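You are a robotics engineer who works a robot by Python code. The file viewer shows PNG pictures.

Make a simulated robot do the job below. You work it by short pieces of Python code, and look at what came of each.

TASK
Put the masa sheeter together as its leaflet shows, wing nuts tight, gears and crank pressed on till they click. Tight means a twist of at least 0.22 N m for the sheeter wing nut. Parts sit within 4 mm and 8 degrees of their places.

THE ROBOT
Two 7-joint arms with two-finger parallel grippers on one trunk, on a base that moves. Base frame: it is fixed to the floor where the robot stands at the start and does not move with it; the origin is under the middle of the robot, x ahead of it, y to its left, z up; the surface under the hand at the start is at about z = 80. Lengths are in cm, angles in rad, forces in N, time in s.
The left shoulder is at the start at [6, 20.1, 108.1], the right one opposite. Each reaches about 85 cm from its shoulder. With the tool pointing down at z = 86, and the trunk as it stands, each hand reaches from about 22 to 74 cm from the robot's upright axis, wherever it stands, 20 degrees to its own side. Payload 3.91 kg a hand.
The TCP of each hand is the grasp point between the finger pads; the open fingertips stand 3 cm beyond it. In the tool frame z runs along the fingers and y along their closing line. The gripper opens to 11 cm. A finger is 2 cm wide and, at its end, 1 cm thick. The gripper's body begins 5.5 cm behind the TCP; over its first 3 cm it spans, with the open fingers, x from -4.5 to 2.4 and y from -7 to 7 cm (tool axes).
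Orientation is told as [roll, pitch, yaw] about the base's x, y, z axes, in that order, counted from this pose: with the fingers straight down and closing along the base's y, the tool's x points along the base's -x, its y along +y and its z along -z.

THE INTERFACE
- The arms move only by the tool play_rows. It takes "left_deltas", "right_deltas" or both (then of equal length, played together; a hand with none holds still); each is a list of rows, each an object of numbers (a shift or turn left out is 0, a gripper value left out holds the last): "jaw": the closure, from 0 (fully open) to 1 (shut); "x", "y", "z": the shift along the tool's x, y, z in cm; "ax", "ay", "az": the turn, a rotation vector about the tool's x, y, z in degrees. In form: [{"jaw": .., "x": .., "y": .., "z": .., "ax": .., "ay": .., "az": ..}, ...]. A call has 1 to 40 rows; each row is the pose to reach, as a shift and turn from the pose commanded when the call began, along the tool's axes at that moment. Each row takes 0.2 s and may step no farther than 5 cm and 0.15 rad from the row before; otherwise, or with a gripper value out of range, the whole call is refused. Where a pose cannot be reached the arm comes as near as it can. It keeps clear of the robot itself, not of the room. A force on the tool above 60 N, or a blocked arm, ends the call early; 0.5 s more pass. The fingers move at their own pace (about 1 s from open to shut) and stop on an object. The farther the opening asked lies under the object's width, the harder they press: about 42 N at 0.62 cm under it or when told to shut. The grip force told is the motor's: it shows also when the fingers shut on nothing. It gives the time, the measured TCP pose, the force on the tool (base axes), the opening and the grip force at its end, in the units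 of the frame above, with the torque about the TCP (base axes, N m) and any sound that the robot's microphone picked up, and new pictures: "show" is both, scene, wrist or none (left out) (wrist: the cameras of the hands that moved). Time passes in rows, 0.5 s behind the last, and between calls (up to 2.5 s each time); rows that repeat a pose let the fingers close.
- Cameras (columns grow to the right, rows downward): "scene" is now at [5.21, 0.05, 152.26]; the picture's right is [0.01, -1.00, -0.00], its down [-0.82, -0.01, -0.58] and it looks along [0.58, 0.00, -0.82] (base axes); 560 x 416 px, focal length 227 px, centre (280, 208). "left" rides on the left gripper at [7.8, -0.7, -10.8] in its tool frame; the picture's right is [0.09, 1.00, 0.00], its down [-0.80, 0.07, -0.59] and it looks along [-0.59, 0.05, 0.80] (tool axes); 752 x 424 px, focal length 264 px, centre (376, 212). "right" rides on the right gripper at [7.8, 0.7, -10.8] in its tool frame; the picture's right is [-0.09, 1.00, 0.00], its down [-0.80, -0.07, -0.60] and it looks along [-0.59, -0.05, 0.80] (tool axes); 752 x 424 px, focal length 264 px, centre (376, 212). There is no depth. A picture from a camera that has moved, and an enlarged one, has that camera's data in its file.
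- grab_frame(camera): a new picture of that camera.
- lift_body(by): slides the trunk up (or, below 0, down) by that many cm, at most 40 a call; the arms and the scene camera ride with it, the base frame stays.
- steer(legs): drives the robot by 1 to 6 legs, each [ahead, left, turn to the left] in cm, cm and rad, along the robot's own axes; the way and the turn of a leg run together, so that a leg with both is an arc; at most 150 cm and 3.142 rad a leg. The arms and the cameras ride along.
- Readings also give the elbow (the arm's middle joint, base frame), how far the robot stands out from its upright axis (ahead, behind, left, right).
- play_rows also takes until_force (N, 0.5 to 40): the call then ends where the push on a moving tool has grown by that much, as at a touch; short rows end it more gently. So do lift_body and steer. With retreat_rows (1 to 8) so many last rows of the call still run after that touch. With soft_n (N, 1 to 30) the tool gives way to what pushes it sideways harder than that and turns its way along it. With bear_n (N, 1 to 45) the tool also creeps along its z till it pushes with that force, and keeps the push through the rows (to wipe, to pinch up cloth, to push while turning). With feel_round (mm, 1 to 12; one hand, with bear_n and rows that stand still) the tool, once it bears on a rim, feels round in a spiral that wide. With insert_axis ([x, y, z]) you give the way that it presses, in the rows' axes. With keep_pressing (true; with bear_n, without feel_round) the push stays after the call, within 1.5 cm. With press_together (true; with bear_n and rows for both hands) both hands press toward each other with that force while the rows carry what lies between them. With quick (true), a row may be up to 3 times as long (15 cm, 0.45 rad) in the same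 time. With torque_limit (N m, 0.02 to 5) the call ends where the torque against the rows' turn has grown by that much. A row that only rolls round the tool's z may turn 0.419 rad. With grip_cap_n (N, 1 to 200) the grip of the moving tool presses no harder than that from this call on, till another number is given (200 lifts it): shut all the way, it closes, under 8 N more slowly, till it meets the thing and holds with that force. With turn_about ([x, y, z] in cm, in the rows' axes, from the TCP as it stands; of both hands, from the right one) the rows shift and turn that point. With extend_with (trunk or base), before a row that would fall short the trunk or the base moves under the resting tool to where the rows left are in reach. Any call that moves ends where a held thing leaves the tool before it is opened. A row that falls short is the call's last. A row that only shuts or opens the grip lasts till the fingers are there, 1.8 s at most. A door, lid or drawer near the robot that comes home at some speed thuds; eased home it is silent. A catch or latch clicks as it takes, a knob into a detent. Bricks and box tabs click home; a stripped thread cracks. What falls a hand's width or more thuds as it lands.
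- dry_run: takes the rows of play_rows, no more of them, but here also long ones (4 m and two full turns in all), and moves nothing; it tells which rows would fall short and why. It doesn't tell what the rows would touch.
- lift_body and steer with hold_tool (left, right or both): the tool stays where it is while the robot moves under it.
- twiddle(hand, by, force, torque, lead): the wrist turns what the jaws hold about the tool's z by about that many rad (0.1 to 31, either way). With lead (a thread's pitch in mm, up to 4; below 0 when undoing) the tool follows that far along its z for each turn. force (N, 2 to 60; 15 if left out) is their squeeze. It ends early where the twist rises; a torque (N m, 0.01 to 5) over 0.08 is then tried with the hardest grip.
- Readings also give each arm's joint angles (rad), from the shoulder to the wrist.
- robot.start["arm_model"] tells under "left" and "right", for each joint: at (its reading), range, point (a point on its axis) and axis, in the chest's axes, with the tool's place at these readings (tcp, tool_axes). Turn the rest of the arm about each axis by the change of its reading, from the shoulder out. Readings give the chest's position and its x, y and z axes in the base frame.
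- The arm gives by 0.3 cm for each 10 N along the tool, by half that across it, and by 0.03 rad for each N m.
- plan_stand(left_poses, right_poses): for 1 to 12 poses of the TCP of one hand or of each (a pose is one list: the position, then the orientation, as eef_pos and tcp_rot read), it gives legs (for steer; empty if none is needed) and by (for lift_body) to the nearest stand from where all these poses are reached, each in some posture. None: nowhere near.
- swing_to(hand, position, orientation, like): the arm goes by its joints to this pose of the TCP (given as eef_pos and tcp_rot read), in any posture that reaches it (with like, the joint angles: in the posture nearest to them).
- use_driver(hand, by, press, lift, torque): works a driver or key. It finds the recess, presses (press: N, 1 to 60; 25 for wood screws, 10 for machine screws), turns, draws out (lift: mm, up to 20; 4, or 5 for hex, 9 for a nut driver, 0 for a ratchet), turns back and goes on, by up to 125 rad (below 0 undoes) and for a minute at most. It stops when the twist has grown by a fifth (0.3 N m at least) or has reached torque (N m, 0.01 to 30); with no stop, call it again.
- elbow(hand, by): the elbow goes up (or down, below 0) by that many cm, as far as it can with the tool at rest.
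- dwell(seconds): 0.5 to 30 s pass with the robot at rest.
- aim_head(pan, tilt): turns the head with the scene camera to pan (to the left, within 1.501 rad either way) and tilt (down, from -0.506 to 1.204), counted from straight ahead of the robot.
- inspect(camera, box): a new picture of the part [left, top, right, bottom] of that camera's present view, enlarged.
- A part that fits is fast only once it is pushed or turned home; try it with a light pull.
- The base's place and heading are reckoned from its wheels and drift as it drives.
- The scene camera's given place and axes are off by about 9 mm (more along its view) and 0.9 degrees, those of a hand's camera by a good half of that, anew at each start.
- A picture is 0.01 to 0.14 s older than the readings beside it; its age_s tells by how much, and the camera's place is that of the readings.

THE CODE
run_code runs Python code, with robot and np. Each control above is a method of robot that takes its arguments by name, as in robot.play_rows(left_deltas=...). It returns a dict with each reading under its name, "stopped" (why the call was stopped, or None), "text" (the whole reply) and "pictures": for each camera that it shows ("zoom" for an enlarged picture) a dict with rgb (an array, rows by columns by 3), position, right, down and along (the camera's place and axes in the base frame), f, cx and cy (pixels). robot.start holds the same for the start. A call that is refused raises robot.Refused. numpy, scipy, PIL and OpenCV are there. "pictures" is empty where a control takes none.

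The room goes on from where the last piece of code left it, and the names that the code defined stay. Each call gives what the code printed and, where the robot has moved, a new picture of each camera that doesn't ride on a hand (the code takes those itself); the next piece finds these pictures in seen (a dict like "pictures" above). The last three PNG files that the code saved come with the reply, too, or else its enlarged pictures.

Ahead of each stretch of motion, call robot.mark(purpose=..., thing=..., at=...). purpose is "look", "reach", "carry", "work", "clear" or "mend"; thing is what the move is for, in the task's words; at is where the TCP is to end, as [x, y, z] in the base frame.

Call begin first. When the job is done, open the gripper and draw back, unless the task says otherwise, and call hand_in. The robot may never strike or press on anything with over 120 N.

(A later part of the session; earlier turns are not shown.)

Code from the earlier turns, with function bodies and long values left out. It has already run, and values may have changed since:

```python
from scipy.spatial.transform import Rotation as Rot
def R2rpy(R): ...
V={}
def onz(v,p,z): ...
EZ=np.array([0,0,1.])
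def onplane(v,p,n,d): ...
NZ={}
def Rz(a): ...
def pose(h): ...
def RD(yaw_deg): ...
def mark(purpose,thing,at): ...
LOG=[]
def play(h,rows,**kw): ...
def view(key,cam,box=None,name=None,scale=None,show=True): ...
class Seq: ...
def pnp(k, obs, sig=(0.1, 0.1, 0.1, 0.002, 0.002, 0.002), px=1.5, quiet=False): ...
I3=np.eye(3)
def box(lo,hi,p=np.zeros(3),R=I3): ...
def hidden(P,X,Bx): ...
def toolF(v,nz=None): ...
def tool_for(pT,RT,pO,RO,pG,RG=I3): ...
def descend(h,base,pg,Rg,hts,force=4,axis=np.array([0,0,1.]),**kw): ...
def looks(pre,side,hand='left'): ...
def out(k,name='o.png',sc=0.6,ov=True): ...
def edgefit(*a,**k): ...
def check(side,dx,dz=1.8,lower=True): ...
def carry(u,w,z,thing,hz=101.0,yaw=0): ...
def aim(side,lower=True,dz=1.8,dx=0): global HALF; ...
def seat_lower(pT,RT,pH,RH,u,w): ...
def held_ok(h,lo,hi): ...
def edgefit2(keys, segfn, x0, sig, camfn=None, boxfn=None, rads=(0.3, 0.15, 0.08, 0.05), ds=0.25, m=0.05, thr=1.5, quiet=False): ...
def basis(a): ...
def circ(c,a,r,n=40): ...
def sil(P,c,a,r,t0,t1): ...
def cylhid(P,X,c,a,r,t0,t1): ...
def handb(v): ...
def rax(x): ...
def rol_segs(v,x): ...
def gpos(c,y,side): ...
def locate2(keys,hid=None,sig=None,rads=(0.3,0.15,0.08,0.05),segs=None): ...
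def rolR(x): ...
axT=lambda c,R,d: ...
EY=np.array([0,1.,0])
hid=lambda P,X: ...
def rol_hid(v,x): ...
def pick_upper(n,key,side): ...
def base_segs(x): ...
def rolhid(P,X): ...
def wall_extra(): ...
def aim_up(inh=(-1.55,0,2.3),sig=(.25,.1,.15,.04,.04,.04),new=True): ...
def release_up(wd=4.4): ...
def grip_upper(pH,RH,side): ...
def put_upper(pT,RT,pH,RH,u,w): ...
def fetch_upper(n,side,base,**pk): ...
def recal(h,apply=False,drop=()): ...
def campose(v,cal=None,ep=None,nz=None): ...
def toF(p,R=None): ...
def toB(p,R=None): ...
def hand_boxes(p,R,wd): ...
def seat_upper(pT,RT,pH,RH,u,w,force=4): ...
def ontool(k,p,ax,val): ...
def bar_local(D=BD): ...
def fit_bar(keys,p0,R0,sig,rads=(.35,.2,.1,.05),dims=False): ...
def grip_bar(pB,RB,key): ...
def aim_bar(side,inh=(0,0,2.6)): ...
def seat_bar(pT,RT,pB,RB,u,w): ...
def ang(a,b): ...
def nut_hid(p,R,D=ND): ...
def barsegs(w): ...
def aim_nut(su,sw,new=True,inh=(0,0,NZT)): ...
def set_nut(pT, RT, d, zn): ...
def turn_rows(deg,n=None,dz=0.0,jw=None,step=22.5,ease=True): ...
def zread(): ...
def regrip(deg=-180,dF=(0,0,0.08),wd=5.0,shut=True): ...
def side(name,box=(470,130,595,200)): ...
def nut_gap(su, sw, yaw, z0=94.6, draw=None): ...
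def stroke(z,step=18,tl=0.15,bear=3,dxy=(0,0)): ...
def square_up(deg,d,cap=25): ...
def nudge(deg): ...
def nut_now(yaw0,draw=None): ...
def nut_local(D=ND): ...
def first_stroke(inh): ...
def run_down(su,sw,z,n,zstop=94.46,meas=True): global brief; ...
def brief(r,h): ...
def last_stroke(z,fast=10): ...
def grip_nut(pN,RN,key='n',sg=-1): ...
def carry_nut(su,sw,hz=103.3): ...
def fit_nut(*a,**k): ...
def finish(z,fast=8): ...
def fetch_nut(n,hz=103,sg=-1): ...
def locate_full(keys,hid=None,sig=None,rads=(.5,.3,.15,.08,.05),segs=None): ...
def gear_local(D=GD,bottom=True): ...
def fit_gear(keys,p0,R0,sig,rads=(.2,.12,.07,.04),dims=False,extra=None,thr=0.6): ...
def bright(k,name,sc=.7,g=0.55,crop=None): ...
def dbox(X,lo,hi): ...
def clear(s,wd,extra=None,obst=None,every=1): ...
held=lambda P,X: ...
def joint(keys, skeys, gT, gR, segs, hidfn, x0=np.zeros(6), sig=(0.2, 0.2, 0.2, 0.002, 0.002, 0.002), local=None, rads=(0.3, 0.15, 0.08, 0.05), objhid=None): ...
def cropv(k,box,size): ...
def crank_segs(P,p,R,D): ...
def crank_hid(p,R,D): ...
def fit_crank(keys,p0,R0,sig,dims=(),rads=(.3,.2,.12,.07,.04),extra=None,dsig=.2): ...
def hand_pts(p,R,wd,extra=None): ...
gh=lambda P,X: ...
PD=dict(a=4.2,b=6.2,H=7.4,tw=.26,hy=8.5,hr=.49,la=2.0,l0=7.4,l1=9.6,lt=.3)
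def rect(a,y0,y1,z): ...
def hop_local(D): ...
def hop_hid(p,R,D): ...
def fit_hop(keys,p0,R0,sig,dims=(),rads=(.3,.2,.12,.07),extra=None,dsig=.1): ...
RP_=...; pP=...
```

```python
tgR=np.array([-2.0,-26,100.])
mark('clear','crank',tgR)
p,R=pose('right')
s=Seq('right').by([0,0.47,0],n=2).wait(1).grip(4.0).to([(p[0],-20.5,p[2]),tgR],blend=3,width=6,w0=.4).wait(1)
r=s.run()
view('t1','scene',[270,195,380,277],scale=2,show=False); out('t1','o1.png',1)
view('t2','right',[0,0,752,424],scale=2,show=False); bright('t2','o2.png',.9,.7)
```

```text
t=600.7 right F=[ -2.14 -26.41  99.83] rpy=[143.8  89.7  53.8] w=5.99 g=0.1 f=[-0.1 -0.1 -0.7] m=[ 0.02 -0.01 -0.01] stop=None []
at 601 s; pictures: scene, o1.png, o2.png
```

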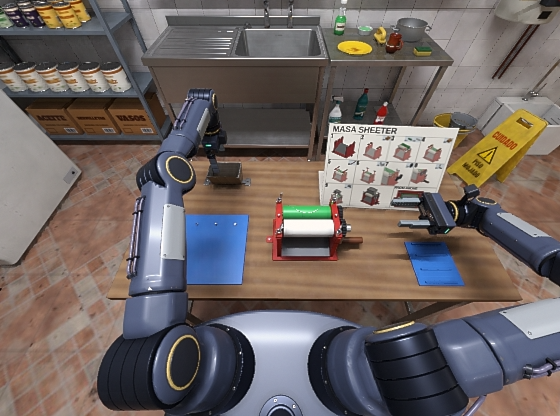

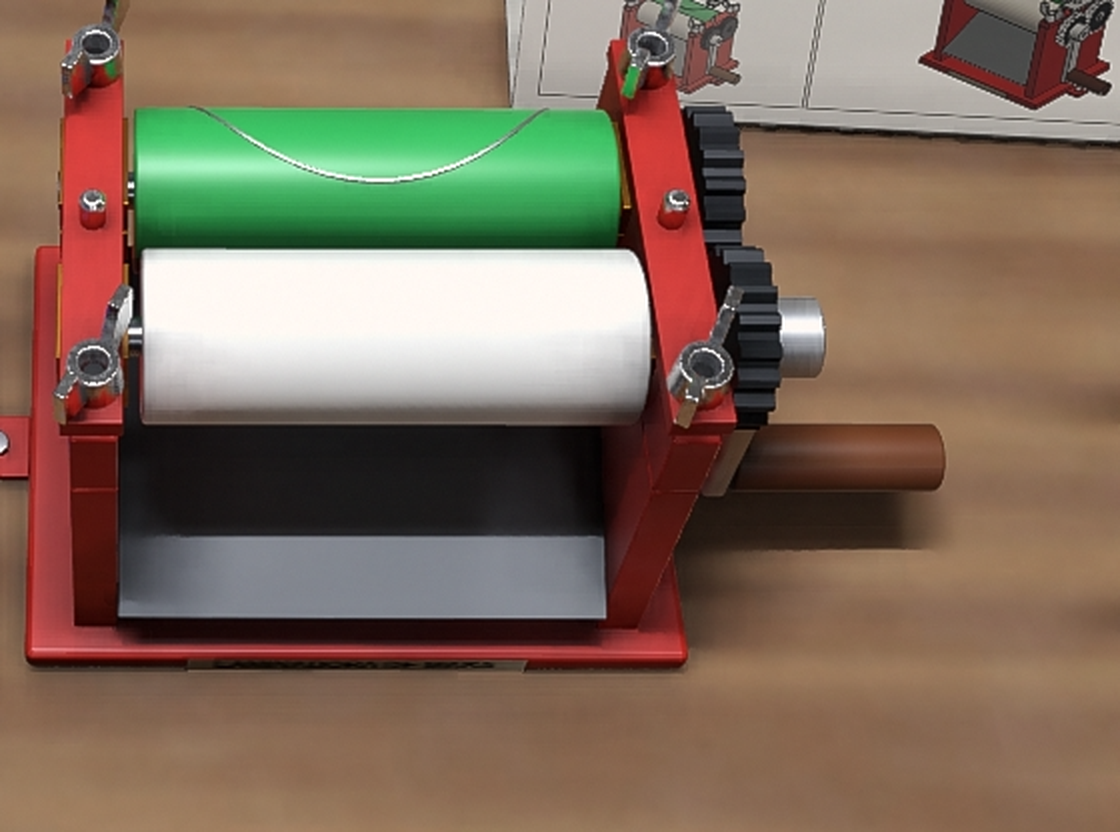

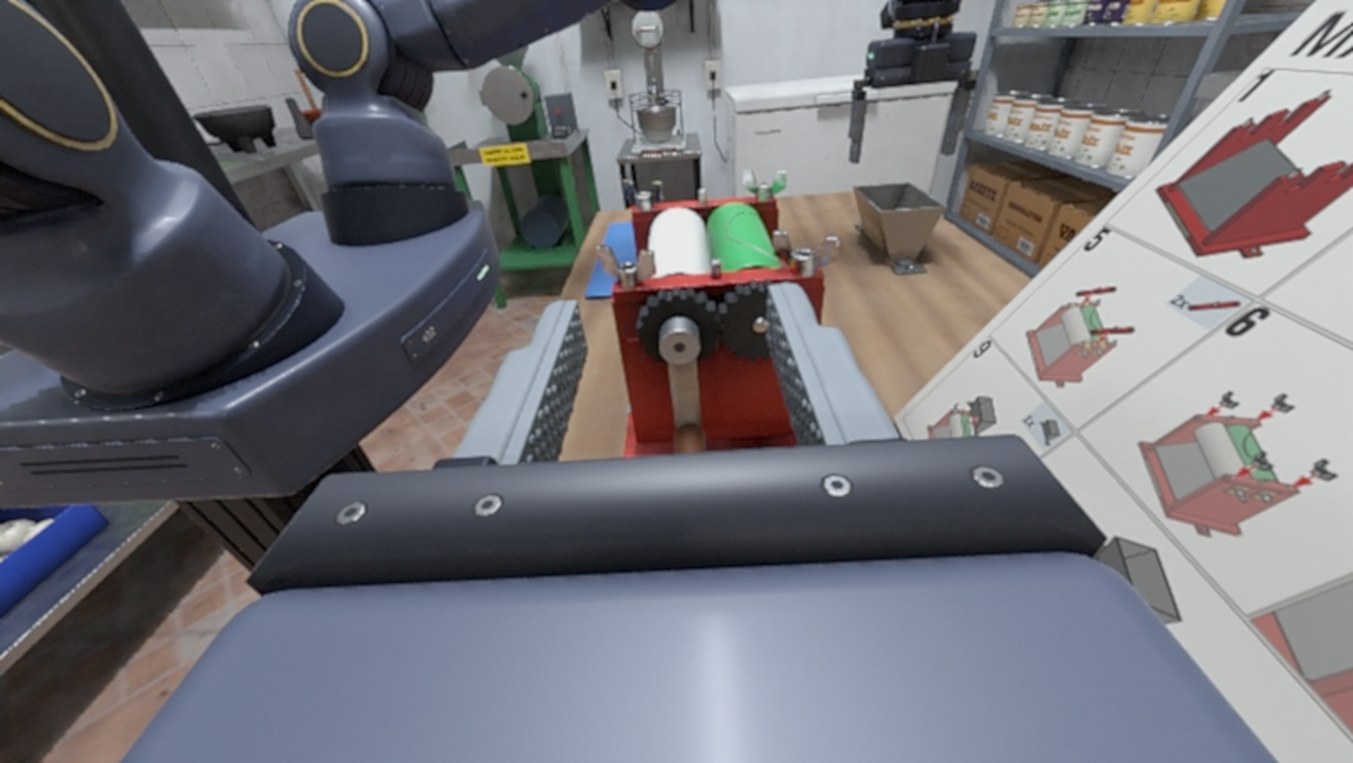

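```python
def onrol(k,px,u):
    P,R=campose(V[k]); v=V[k]; d=R@np.array([(px[0]-v['cx'])/v['f'],(px[1]-v['cy'])/v['f'],1]); t=np.linspace(40,90,10001); X=P+np.outer(t,d/np.linalg.norm(d)); return X[np.argmax(np.hypot(X[:,0]-u,X[:,2]-92.1)<2.62)]
print([onrol('t1',px,u)[1].round(2) for px,u in(((135,170),2.61),((620,170),2.61),((142,330),-2.61),((649,330),-2.61))],onz('t1',(92,200),95.7),onz('t1',(678,200),95.7))
view('u','left',[0,0,752,424],scale=2,show=False); view('ua','left',[300,0,460,120],scale=2,show=False)
pP,RP_=fit_hop(['u','ua'],pP,RP_,[.2,.2,.05,.005,.005,.02],rads=(.2,.1,.07))
pT,RT=toolF(V['u']); yP=np.degrees(np.arctan2(RP_[1,0],RP_[0,0])); print(pP,yP,pT)
tg=pP+RP_@np.array([0,0.8,8.0])
mark('reach','hopper',tg)
s=Seq('left',(pT,RT)).to([tg],RP_@RD(-90),width=9.8,n=7).wait(1).grip(7.4).wait(1)
r=s.run(grip_cap_n=20)
view('u1','left',[0,0,752,424],scale=2,show=False); view('u1a','left',[290,0,470,120],scale=2,show=False)
pT,RT=toolF(V['u1']); a,b=fit_hop(['u1','u1a'],pP,RP_,[.2,.2,.1,.01,.01,.02],rads=(.2,.1,.07))
hT=RT.T@(a-pT); hR=RT.T@b; print(hT,np.degrees(Rot.from_matrix(hR@RD(-90)).as_rotvec()))
bright('u1','o1.png',.9,.8)
```

```text
[np.float64(7.28), np.float64(-7.28), np.float64(7.1), np.float64(-7.44)] [-0.178  8.55  95.7  ] [-0.128 -8.532 95.7  ]
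edgefit n 679 inl 0.94 med 0.73 [ 0.053 -0.125 -0.043 -0.002 -0.001  0.002]
[27.086 30.494 79.918] -1.1019366453682962 [27.051 31.354 94.836]
t=604.4 left F=[27.1  31.4  87.97] rpy=[ -0.2   0.4 -91.1] w=8.32 g=20.2 f=[-1.4  0.7  1.2] m=[-0.03  0.04 -0.01] stop=None []
edgefit n 437 inl 0.93 med 0.99 [ 0.047 -0.048 -0.022 -0.001 -0.001  0.002]
[-0.962  0.026  7.988] [-0.343  0.028  0.018]
at 604 s; pictures: scene, o1.png
```

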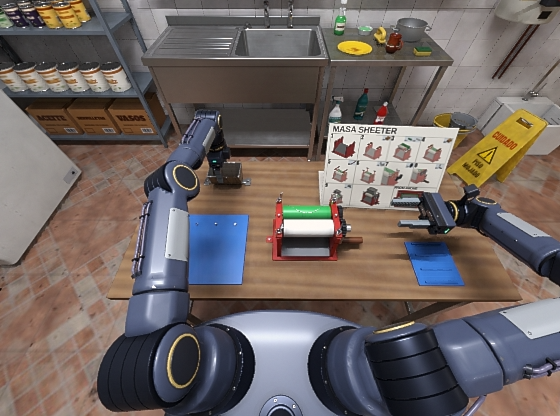

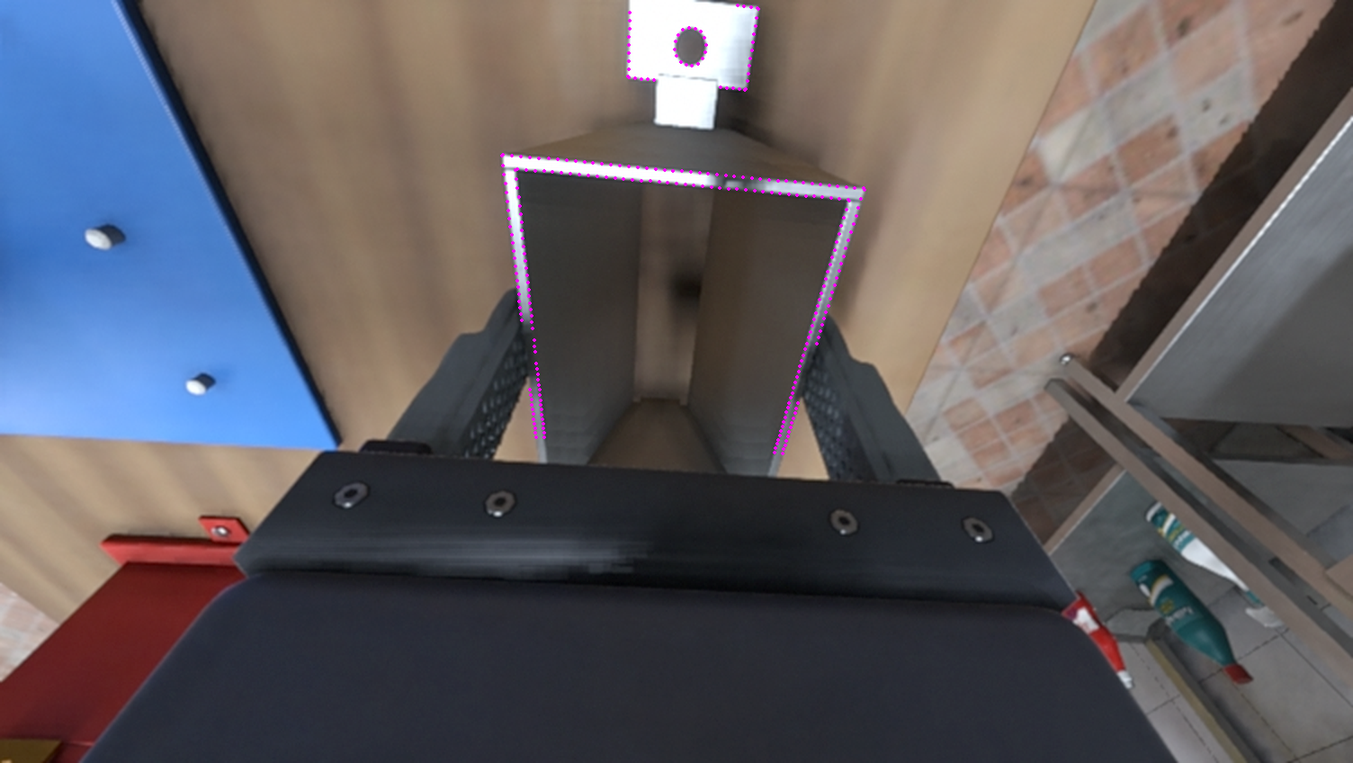

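```python
p,R=pose('left')
tgP,RgP=tool_for(pT,RT,a,b,np.array([-0.03,0.0,97.1]))
print(tgP,np.degrees(R2rpy(RgP)))
pb_=[box((-10.7,-2,7.3),(8.8,2,8.0)),box((-7.3,-4.2,0.7),(5.4,4.2,4)),box((-7.3,-2.9,4),(5.4,2.9,7.5))]
s=Seq('left').to([(p[0],p[1],97),(14,16,108.5),(tgP[0],tgP[1],108.5),tgP],RgP,blend=[6,8,3]).wait(1)
clear(s,8.3,pb_,obst={'sheeter':((-7.5,-11.3,80),(7.5,9.6,96.9))})
txt=robot.dry_run(left_deltas=s.rows())['text']; print(txt)
```

```text
[ -0.009   0.966 105.087] [ -0.343  -0.028 -89.982]
0 [27.1 31.4 88.3] [ -0.   0. -91.] leaf 29.4 table 0.2 {'sheeter': 20.7}
1 [27.1 31.4 89.4] [ -0.   0. -91.] leaf 29.3 table 1.3 {'sheeter': 20.7}
2 [27.1 31.4 91.2] [ -0.   0. -91.] leaf 29.1 table 3.1 {'sheeter': 20.7}
3 [26.9 31.2 93.7] [ -0.   0. -91.] leaf 28.6 table 5.6 {'sheeter': 20.4}
4 [26.1 30.2 96.6] [ -0.   0. -91.] leaf 27.4 table 8.6 {'sheeter': 19.2}
5 [24.5 28.3 99.2] [ -0.   0. -91.] leaf 25.4 table 11.1 {'sheeter': 16.9}
6 [ 22.5  26.  101. ] [ -0.   0. -91.] leaf 23.0 table 13.0 {'sheeter': 14.1}
7 [ 20.5  23.6 102.8] [ -0.   0. -91.] leaf 20.7 table 14.7 {'sheeter': 11.2}
8 [ 18.5  21.3 104.6] [ -0.   0. -91.] leaf 18.6 table 16.5 {'sheeter': 8.8}
9 [ 16.4  18.8 106.1] [ -0.   0. -91.] leaf 17.0 table 18.1 {'sheeter': 6.4}
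10 [ 14.2  16.3 107.3] [ -0.   0. -90.] leaf 15.9 table 19.3 {'sheeter': 4.7}
11 [ 11.8  13.7 108.1] [ -0.   0. -90.] leaf 15.4 table 20.1 {'sheeter': 3.9}
12 [  9.4  11.1 108.5] [ -0.   0. -90.] leaf 15.5 table 20.4 {'sheeter': 3.6}
13 [  7.    8.5 108.5] [ -0.   0. -90.] leaf 16.4 table 20.5 {'sheeter': 3.6}
14 [  4.5   5.8 108.5] [ -0.   0. -90.] leaf 17.8 table 20.5 {'sheeter': 3.6}
15 [  2.3   3.5 108.5] [ -0.   0. -90.] leaf 19.3 table 20.5 {'sheeter': 3.6}
16 [  0.7   1.7 108. ] [ -0.  -0. -90.] leaf 20.2 table 20.0 {'sheeter': 3.1}
17 [  0.1   1.  106.5] [ -0.  -0. -90.] leaf 20.0 table 18.5 {'sheeter': 1.6}
18 [ -0.    1.  105.4] [ -0.  -0. -90.] leaf 19.6 table 17.4 {'sheeter': 0.5}
19 [ -0.    1.  105.1] [ -0.  -0. -90.] leaf 19.4 table 17.1 {'sheeter': 0.2}
20 [ -0.    1.  105.1] [ -0.  -0. -90.] leaf 19.4 table 17.1 {'sheeter': 0.2}
every row is in reach
at 604 s; pictures: scene
```

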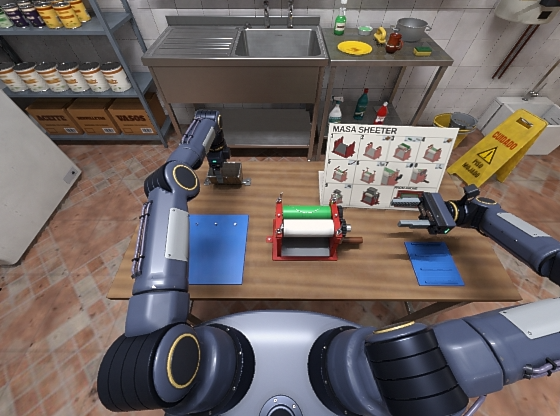

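```python
tgP=tgP+[0,0,.2]
mark('carry','hopper',tgP)
s=Seq('left').to([(p[0],p[1],97),(14,16,108.5),(tgP[0],tgP[1],108.5),tgP],RgP,blend=[6,8,3],step=3.2).wait(1)
r=s.run(grip_cap_n=28)
held_ok('left',8.0,8.5)
view('v','left',[0,0,752,424],scale=2,show=False); view('va','left',[290,0,470,120],scale=2,show=False)
view('vs','scene',[262,170,362,245],scale=2,show=False); view('vr','right',[335,70,455,175],scale=2,show=False)
bright('v','o1.png',.9,.8); out('vs','o2.png',1); out('vr','o3.png',.9)
```

```text
t=609.7 left F=[ -0.1    0.65 105.12] rpy=[ -0.2  -0.1 -89.9] w=8.34 g=24.8 f=[ 0.7 -0.1 -2.3] m=[ 0.01  0.03 -0.02] stop=None []
at 610 s; pictures: scene, o1.png, o2.png, o3.png
```

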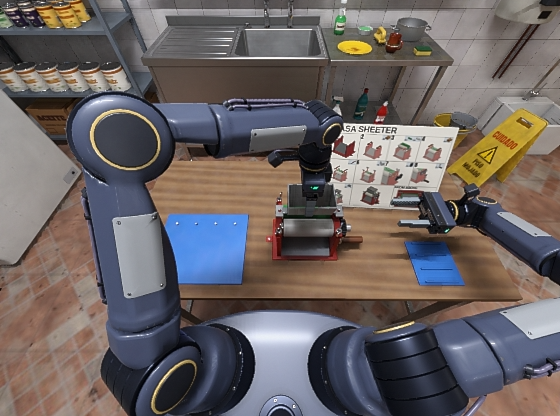

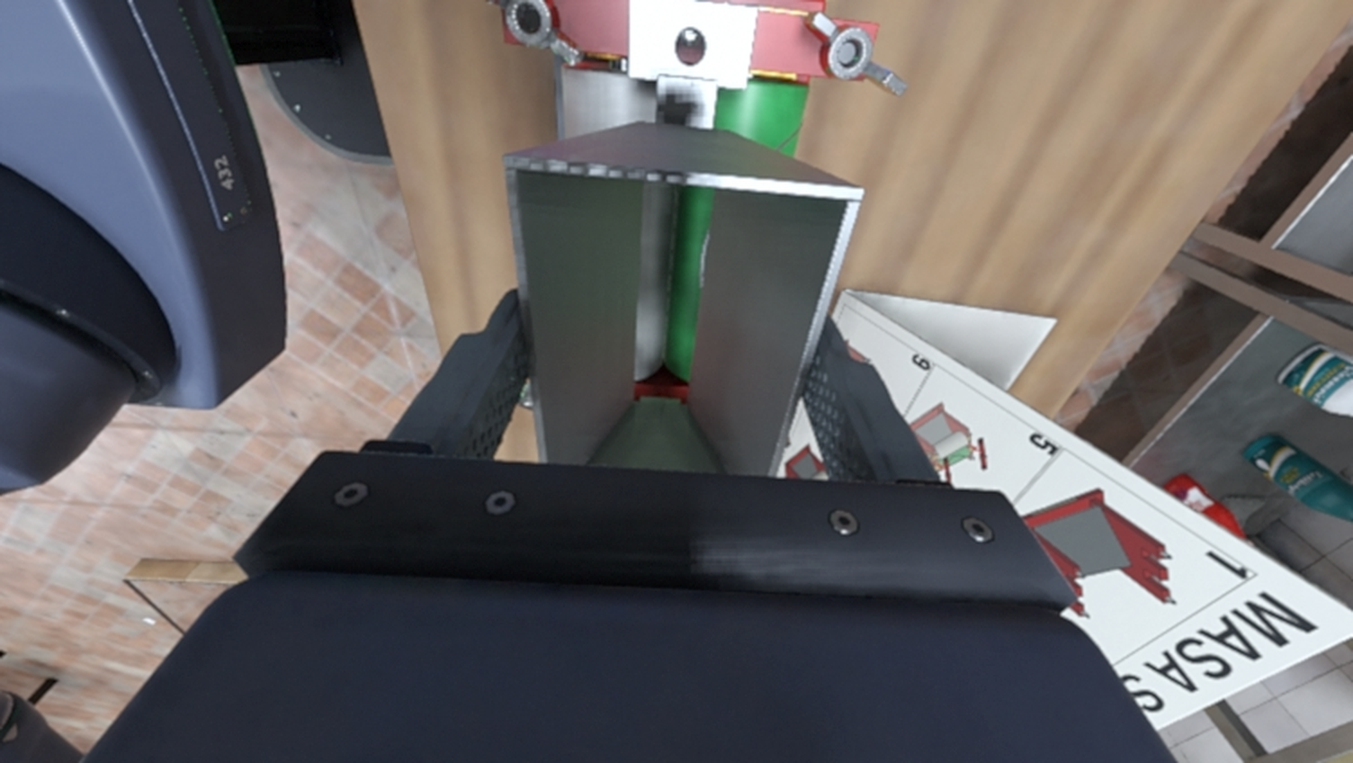

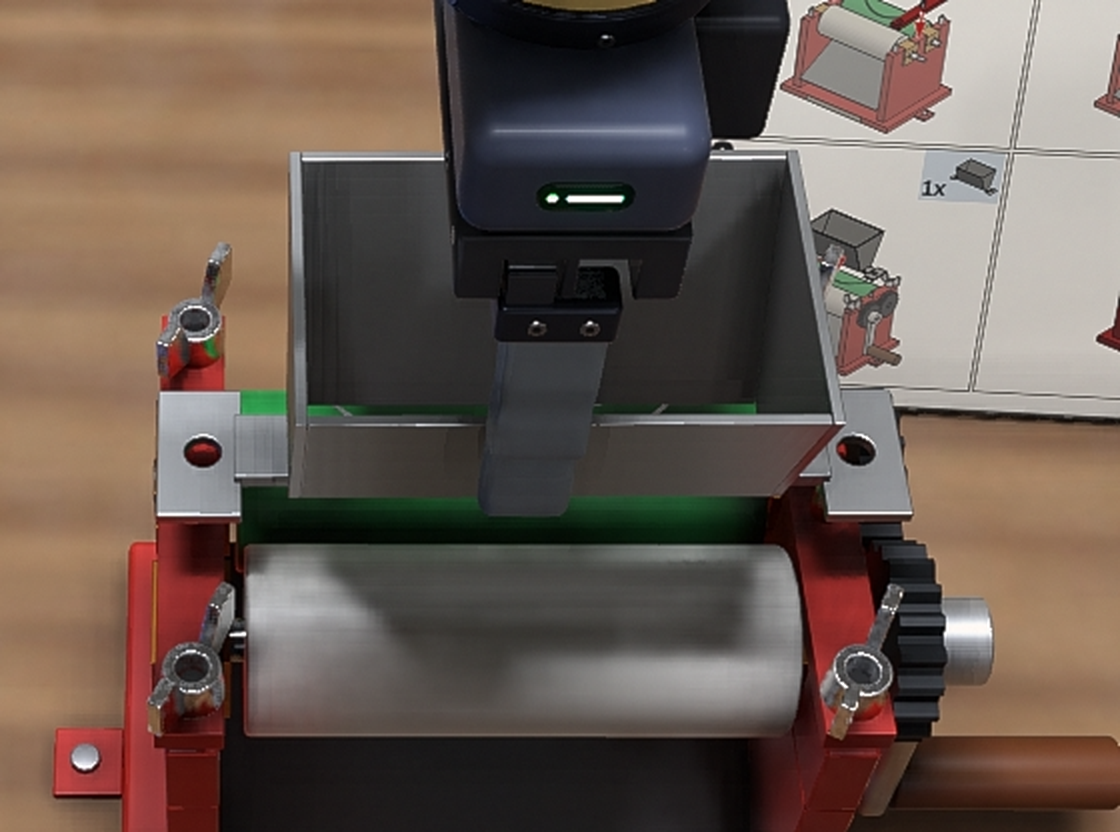

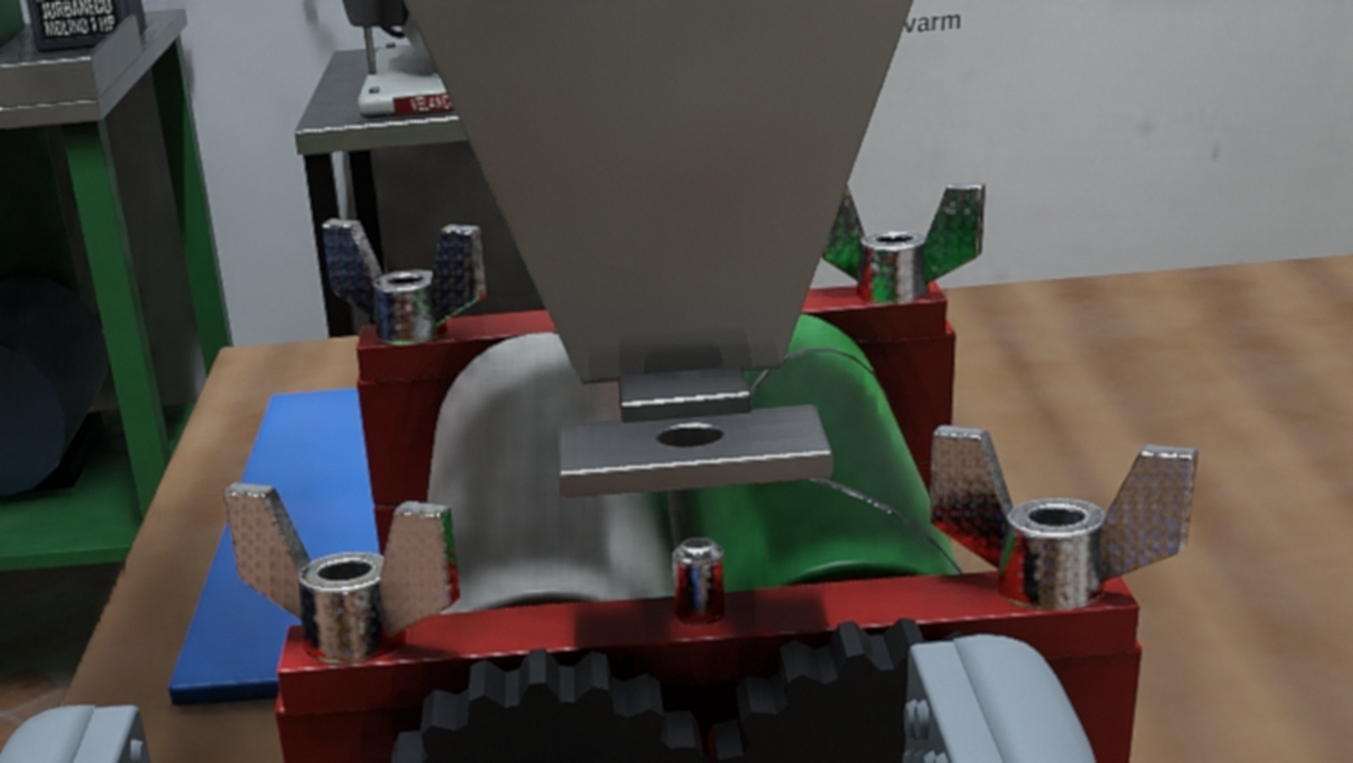

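```python
view('vb','left',[355,0,415,50],scale=2,show=False); out('vb','o1.png',.7)
print('right cam: pin',onplane('vr',np.array((698,545))/.9,EY,-8.545),'hole',onplane('vr',np.array((690,434))/.9,EY,-8.7))
hz=onplane('vr',np.array((690,434))/.9,EY,-8.7)[2]-onplane('vr',np.array((698,545))/.9,EY,-8.545)[2]+95.7
print('hz',hz,'scene holes',onz('vs',(202,450),hz),onz('vs',(856,449),hz))
print('scene nuts',[onz('vs',p,95.75).round(2) for p in((193,320),(190,665),(862,668))])
pT,RT=toolF(V['v']); a,b=fit_hop(['v','va'],pT+RT@hT,RT@hR,[.1,.1,.1,.02,.01,.01],rads=(.15,.1,.07))
print(a,np.degrees(Rot.from_matrix(b).as_euler('xyz')),RT.T@(a-pT),'left hole',a+b@[0,8.5,.3],'right hole',a+b@[0,-8.5,.3])
```

```text
right cam: pin [-0.129 -8.545 95.572] hole [-0.199 -8.7   97.397]
hz 97.52488702654792 scene holes [-0.122  8.232 97.525] [-0.047 -8.8   97.525]
scene nuts [array([ 5.55,  8.51, 95.75]), array([-5.54,  8.52, 95.75]), array([-5.58, -8.51, 95.75])]
edgefit n 437 inl 0.9 med 1.01 [-0.011  0.003 -0.012  0.001  0.001 -0.001]
[-0.182 -0.224 97.15 ] [-0.084 -0.05  -0.11 ] [-0.959  0.015  8.   ] left hole [-0.166  8.277 97.438] right hole [-0.199 -8.723 97.463]
at 610 s; pictures: o1.png
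```

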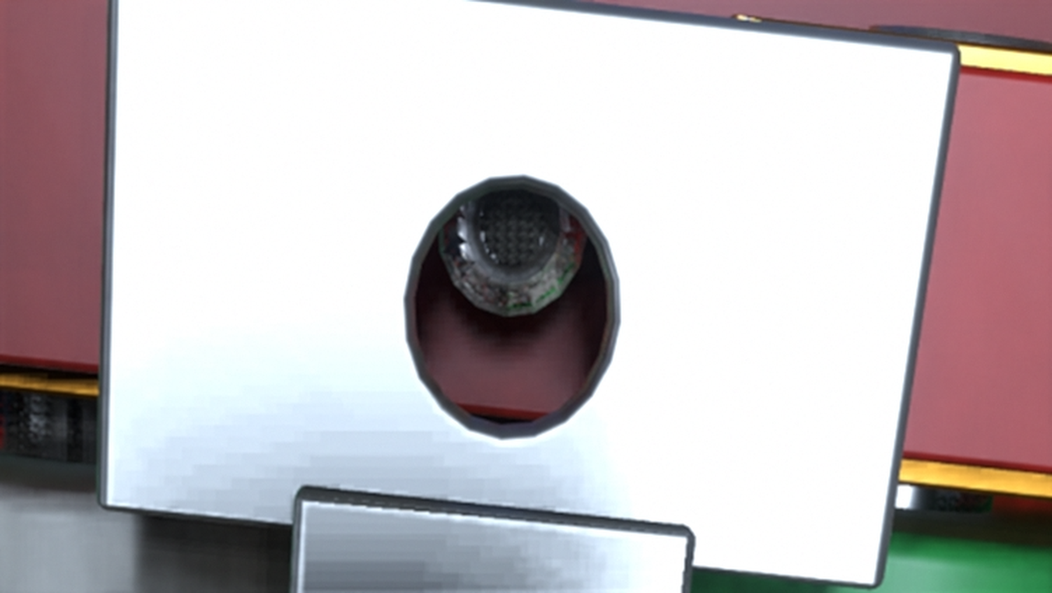

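```python
hL=onz('vb',np.array((512,307))/.7,97.45); pL=onz('vb',np.array((512,229))/.7,95.65); print(hL,pL,pL-hL)
```

```text
[-0.17   8.288 97.45 ] [-0.162  8.573 95.65 ] [ 0.008  0.285 -1.8  ]
at 610 s; pictures: none, as the robot has not moved
```

```python
pgoal=pT+np.array([0.04,0.27,-2.8]); Rgoal=Rz(0.0035)@RT
mark('carry','hopper',pgoal)
hts=[2.55,2.2,1.85,1.55,1.3,1.05,0.8,0.55,0.35,0.2,0.1,0,-0.1,-0.2,-0.3]
r=descend('left',(pT,RT),pgoal,Rgoal,hts,force=4)
view('wb','left',[355,0,415,50],scale=2,show=False); out('wb','o1.png',.6)
view('ws','scene',[262,180,362,255],scale=2,show=False); view('wr','right',[335,95,455,175],scale=2,show=False)
out('ws','o2.png',1); bright('wr','o3.png',.9,.7)
```

```text
t=612.7 left F=[  0.06   1.08 102.73] rpy=[ -0.2   0.2 -89.6] w=8.34 g=24.9 f=[-0.6 -1.3 -0.3] m=[ 0.13 -0.02 -0.03] stop=stopped in row 12 (left hand): the force on the tool changed by as much as was asked; the commanded pose now lies on the row's line, as far along as the tool got []
at 613 s; pictures: scene, o1.png, o2.png, o3.png
```

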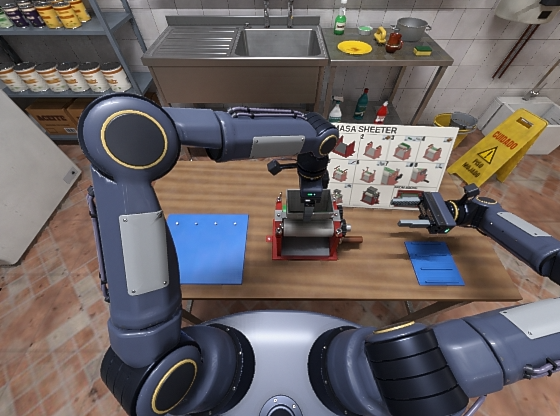

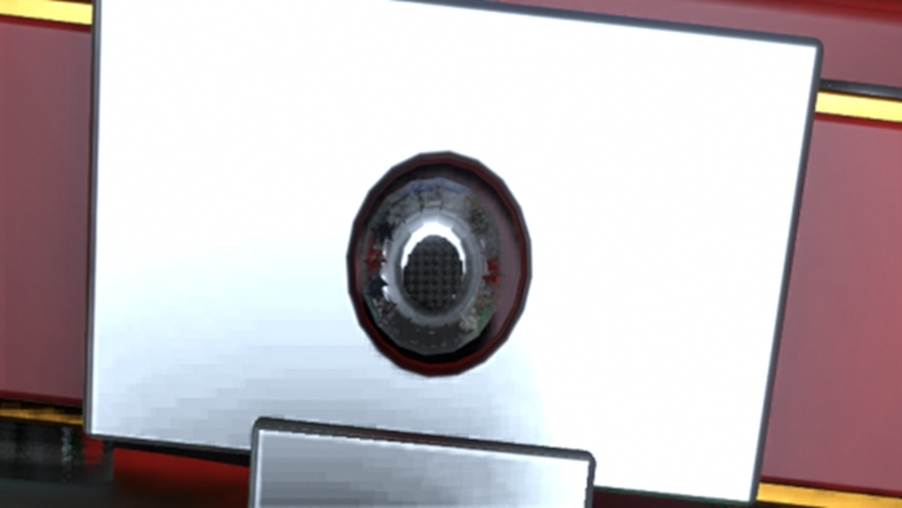

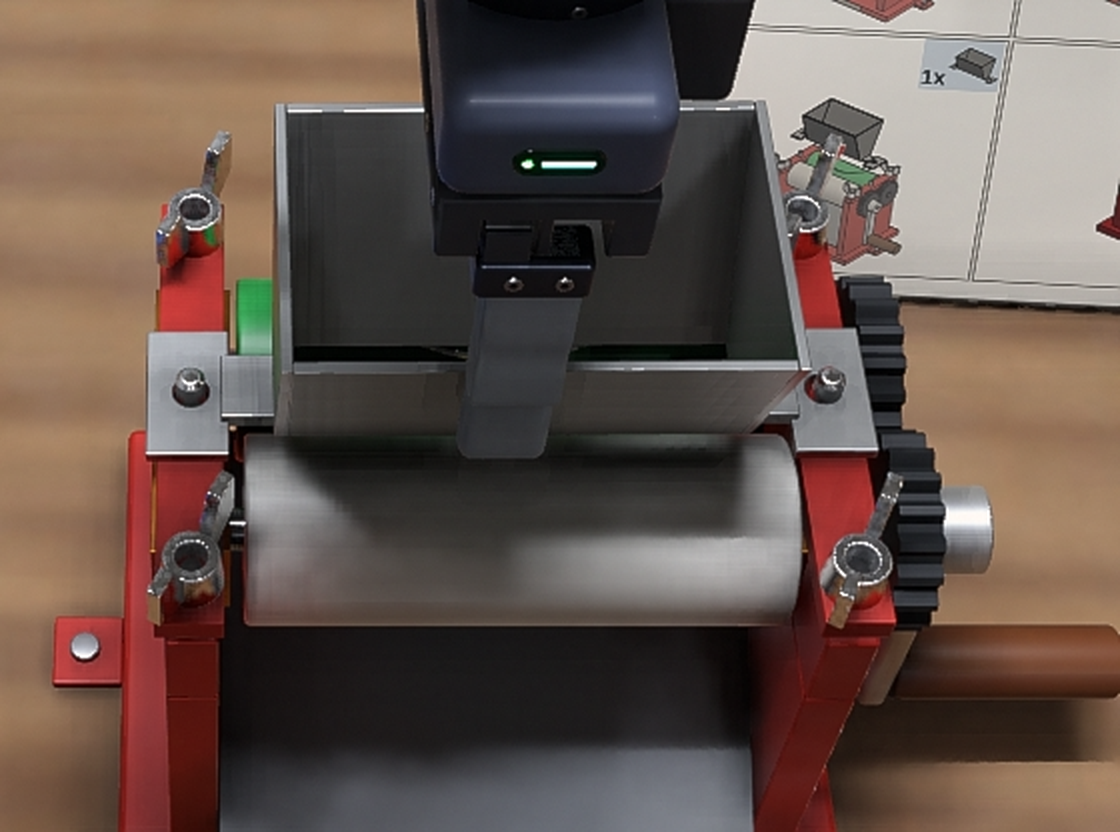

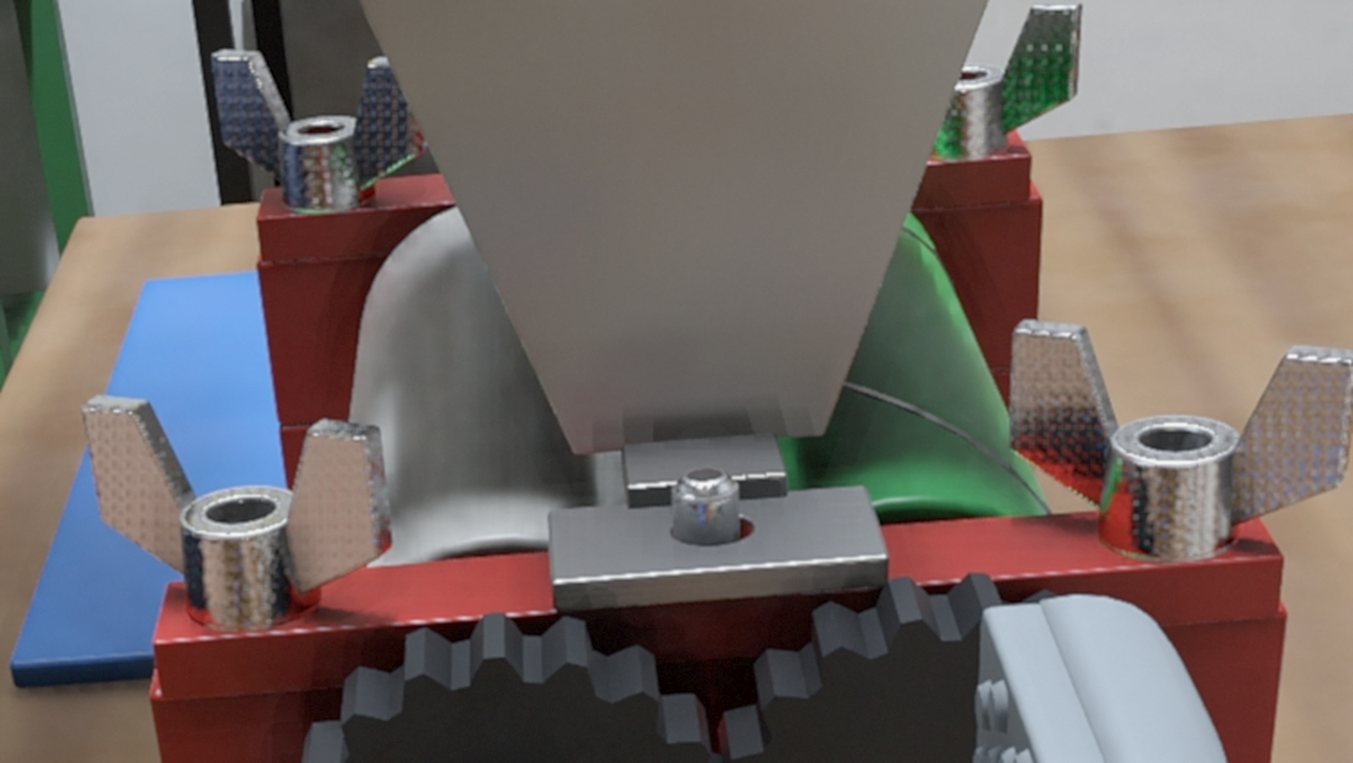

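```python
p,R=pose('left'); tgL=np.array([0,26,111.])
mark('clear','hopper',tgL)
s=Seq('left').grip(10.4).to([(p[0],p[1],111),tgL],blend=4.5).wait(1)
r=s.run()
view('xs','scene',[262,180,372,262],scale=2,show=False); view('xr','right',[320,60,475,215],scale=2,show=False); view('xl','left',[230,130,490,290],scale=2,show=False)
out('xs','o1.png',1); bright('xr','o2.png',.9,.7); bright('xl','o3.png',.9,.7)
```

```text
t=616.1 left F=[ -0.19  26.19 110.66] rpy=[ -0.1  -0.3 -89.6] w=10.42 g=0.1 f=[-0.5  0.1  0.8] m=[-0.01  0.    0.  ] stop=None []
at 616 s; pictures: scene, o1.png, o2.png, o3.png
```

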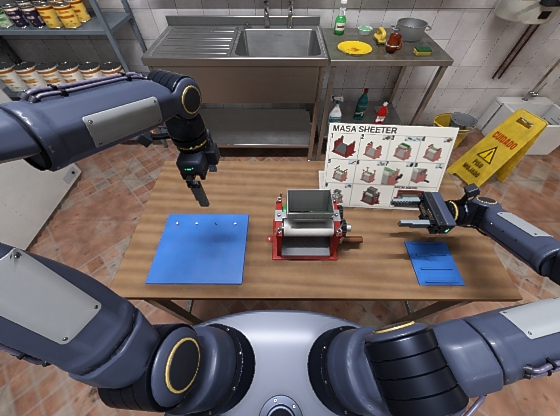

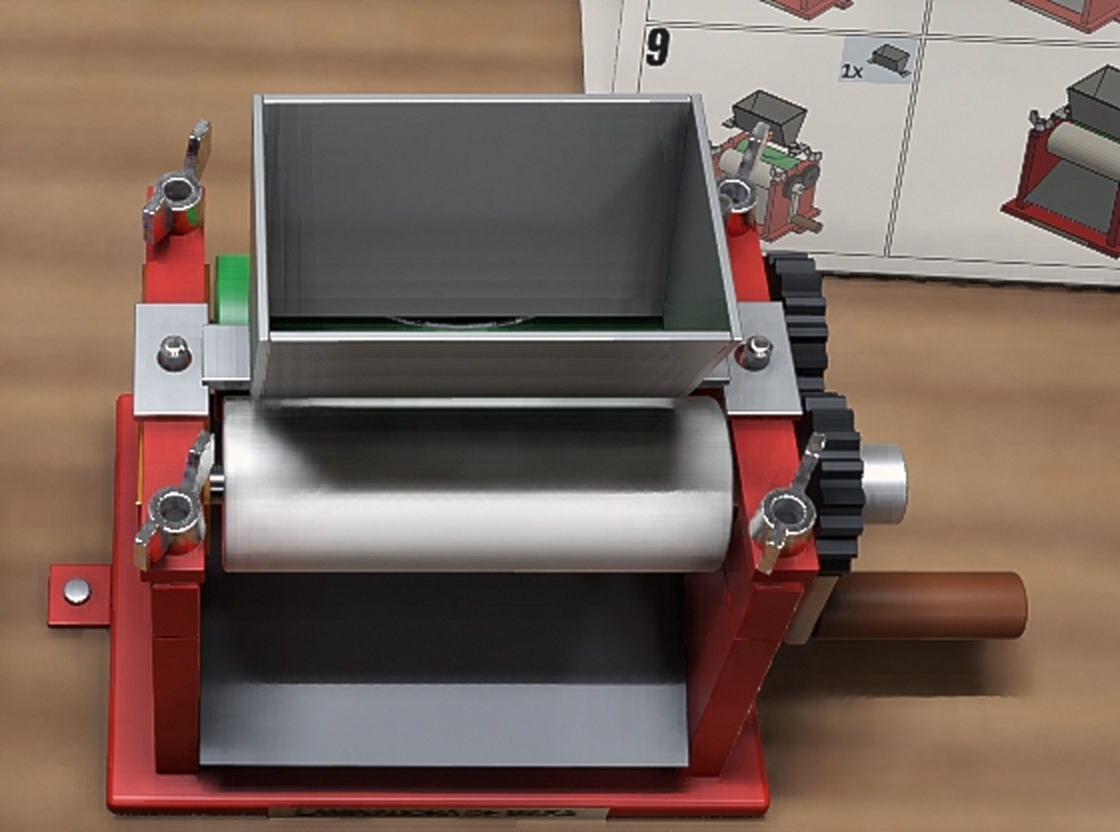

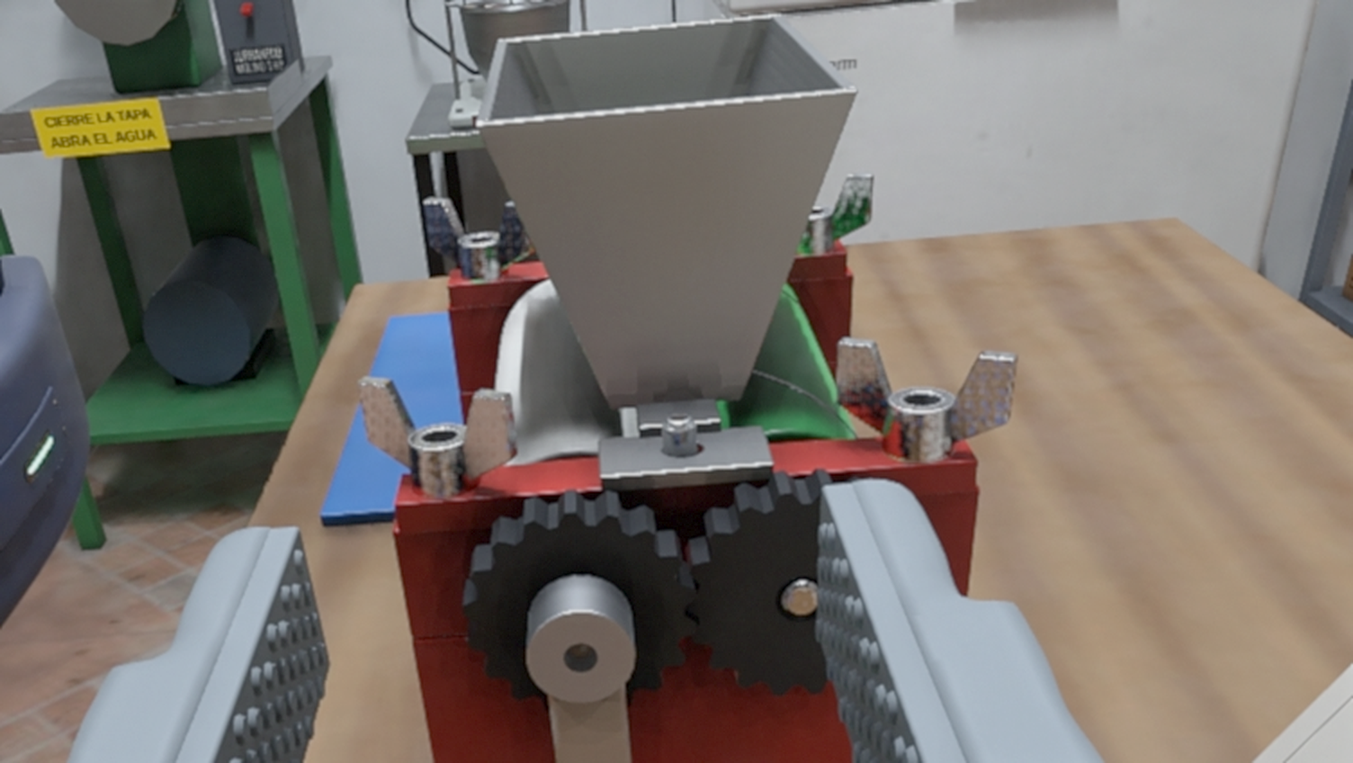

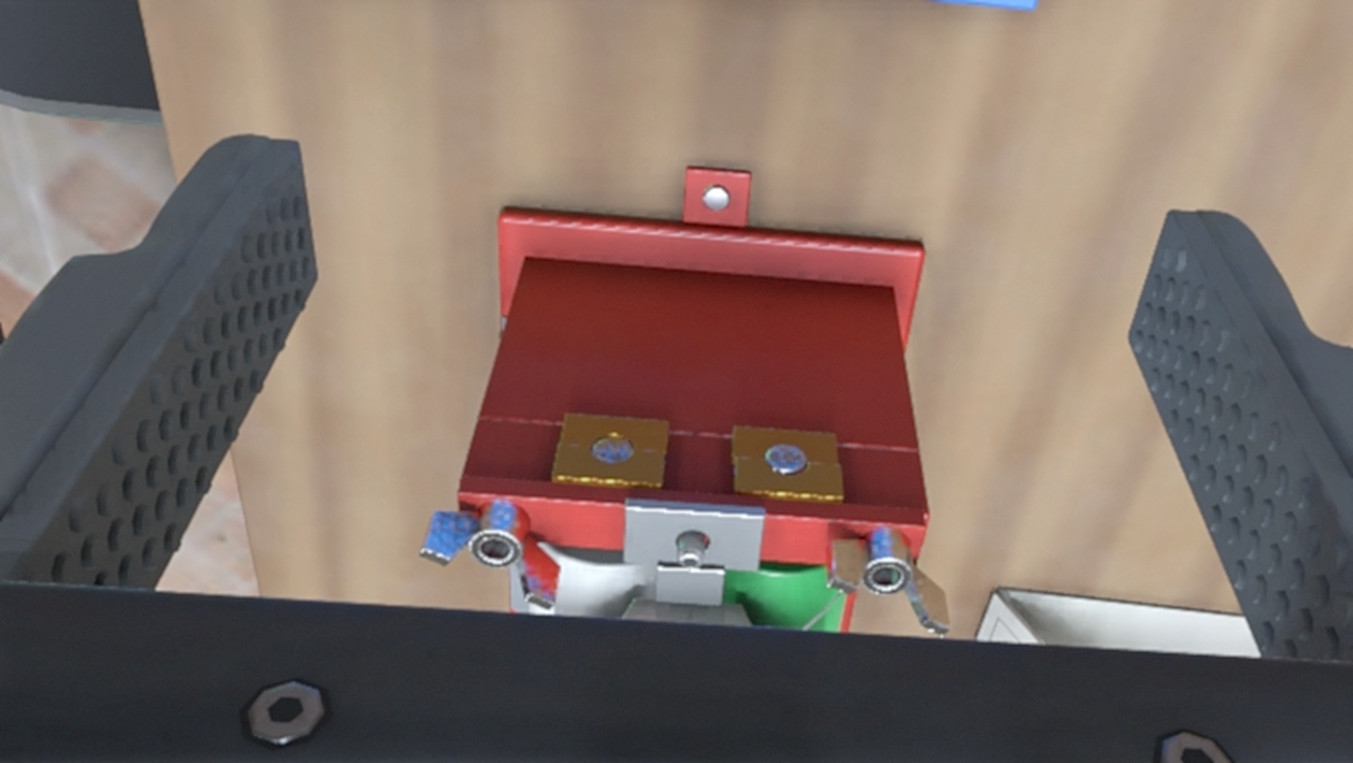

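```python
sk=('scene',V['xs']['t']); NZ[sk]=NZ[('scene',V['g2s']['t'])].copy()
pnp('xs',[('xs',np.array([-0.04,8.57,95.68]),(174,346)),('xs',np.array([-0.015,-8.545,95.68]),(761,345))],sig=(.15,.15,.15,.001,.001,.001))
pnp('xr',[('xr',np.array([-0.015,-8.545,95.68]),(679/.9,421/.9)),('xr',np.array([2.6,-11.15,92.08]),(799/.9,599/.9))],sig=(.2,.1,.2,.002,.002,.002))
a,b=fit_hop(['xs','xr'],np.array([0,0,94.35]),I3,[.2,.2,.2,.02,.02,.02],rads=(.25,.12,.07))
print('hopper',a,np.degrees(Rot.from_matrix(b).as_euler('xyz')))
view('y1','scene',[318,120,462,215],scale=2,show=False); out('y1','o1.png',1.1)
view('y2','right',[365,115,430,160],scale=2,show=False); bright('y2','o2.png',.7,.7)
out('xs','o3.png',.8)
print([ (i,[l for l in t.split('\n') if 'heard' in l]) for i,(h,rw,kw,t) in enumerate(LOG) if 'heard' in t])
```

```text
pnp [0.039 0.027 0.029] [ 0.162 -0.143 -0.1  ] res [-0.1 -0.9  0.   0.7]
pnp [ 0.148 -0.079  0.135] [ 0.019 -0.303 -0.288] res [-2.3 -2.6  3.5  3.1]
edgefit n 747 inl 0.8 med 1.1 [ 0.055  0.047  0.204  0.003 -0.01   0.005]
hopper [ 0.055  0.047 94.554] [ 0.186 -0.548  0.272]
[(147, ['heard: snap']), (153, ['heard: snap']), (160, ['heard: snap'])]
at 616 s; pictures: o1.png, o2.png, o3.png
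```

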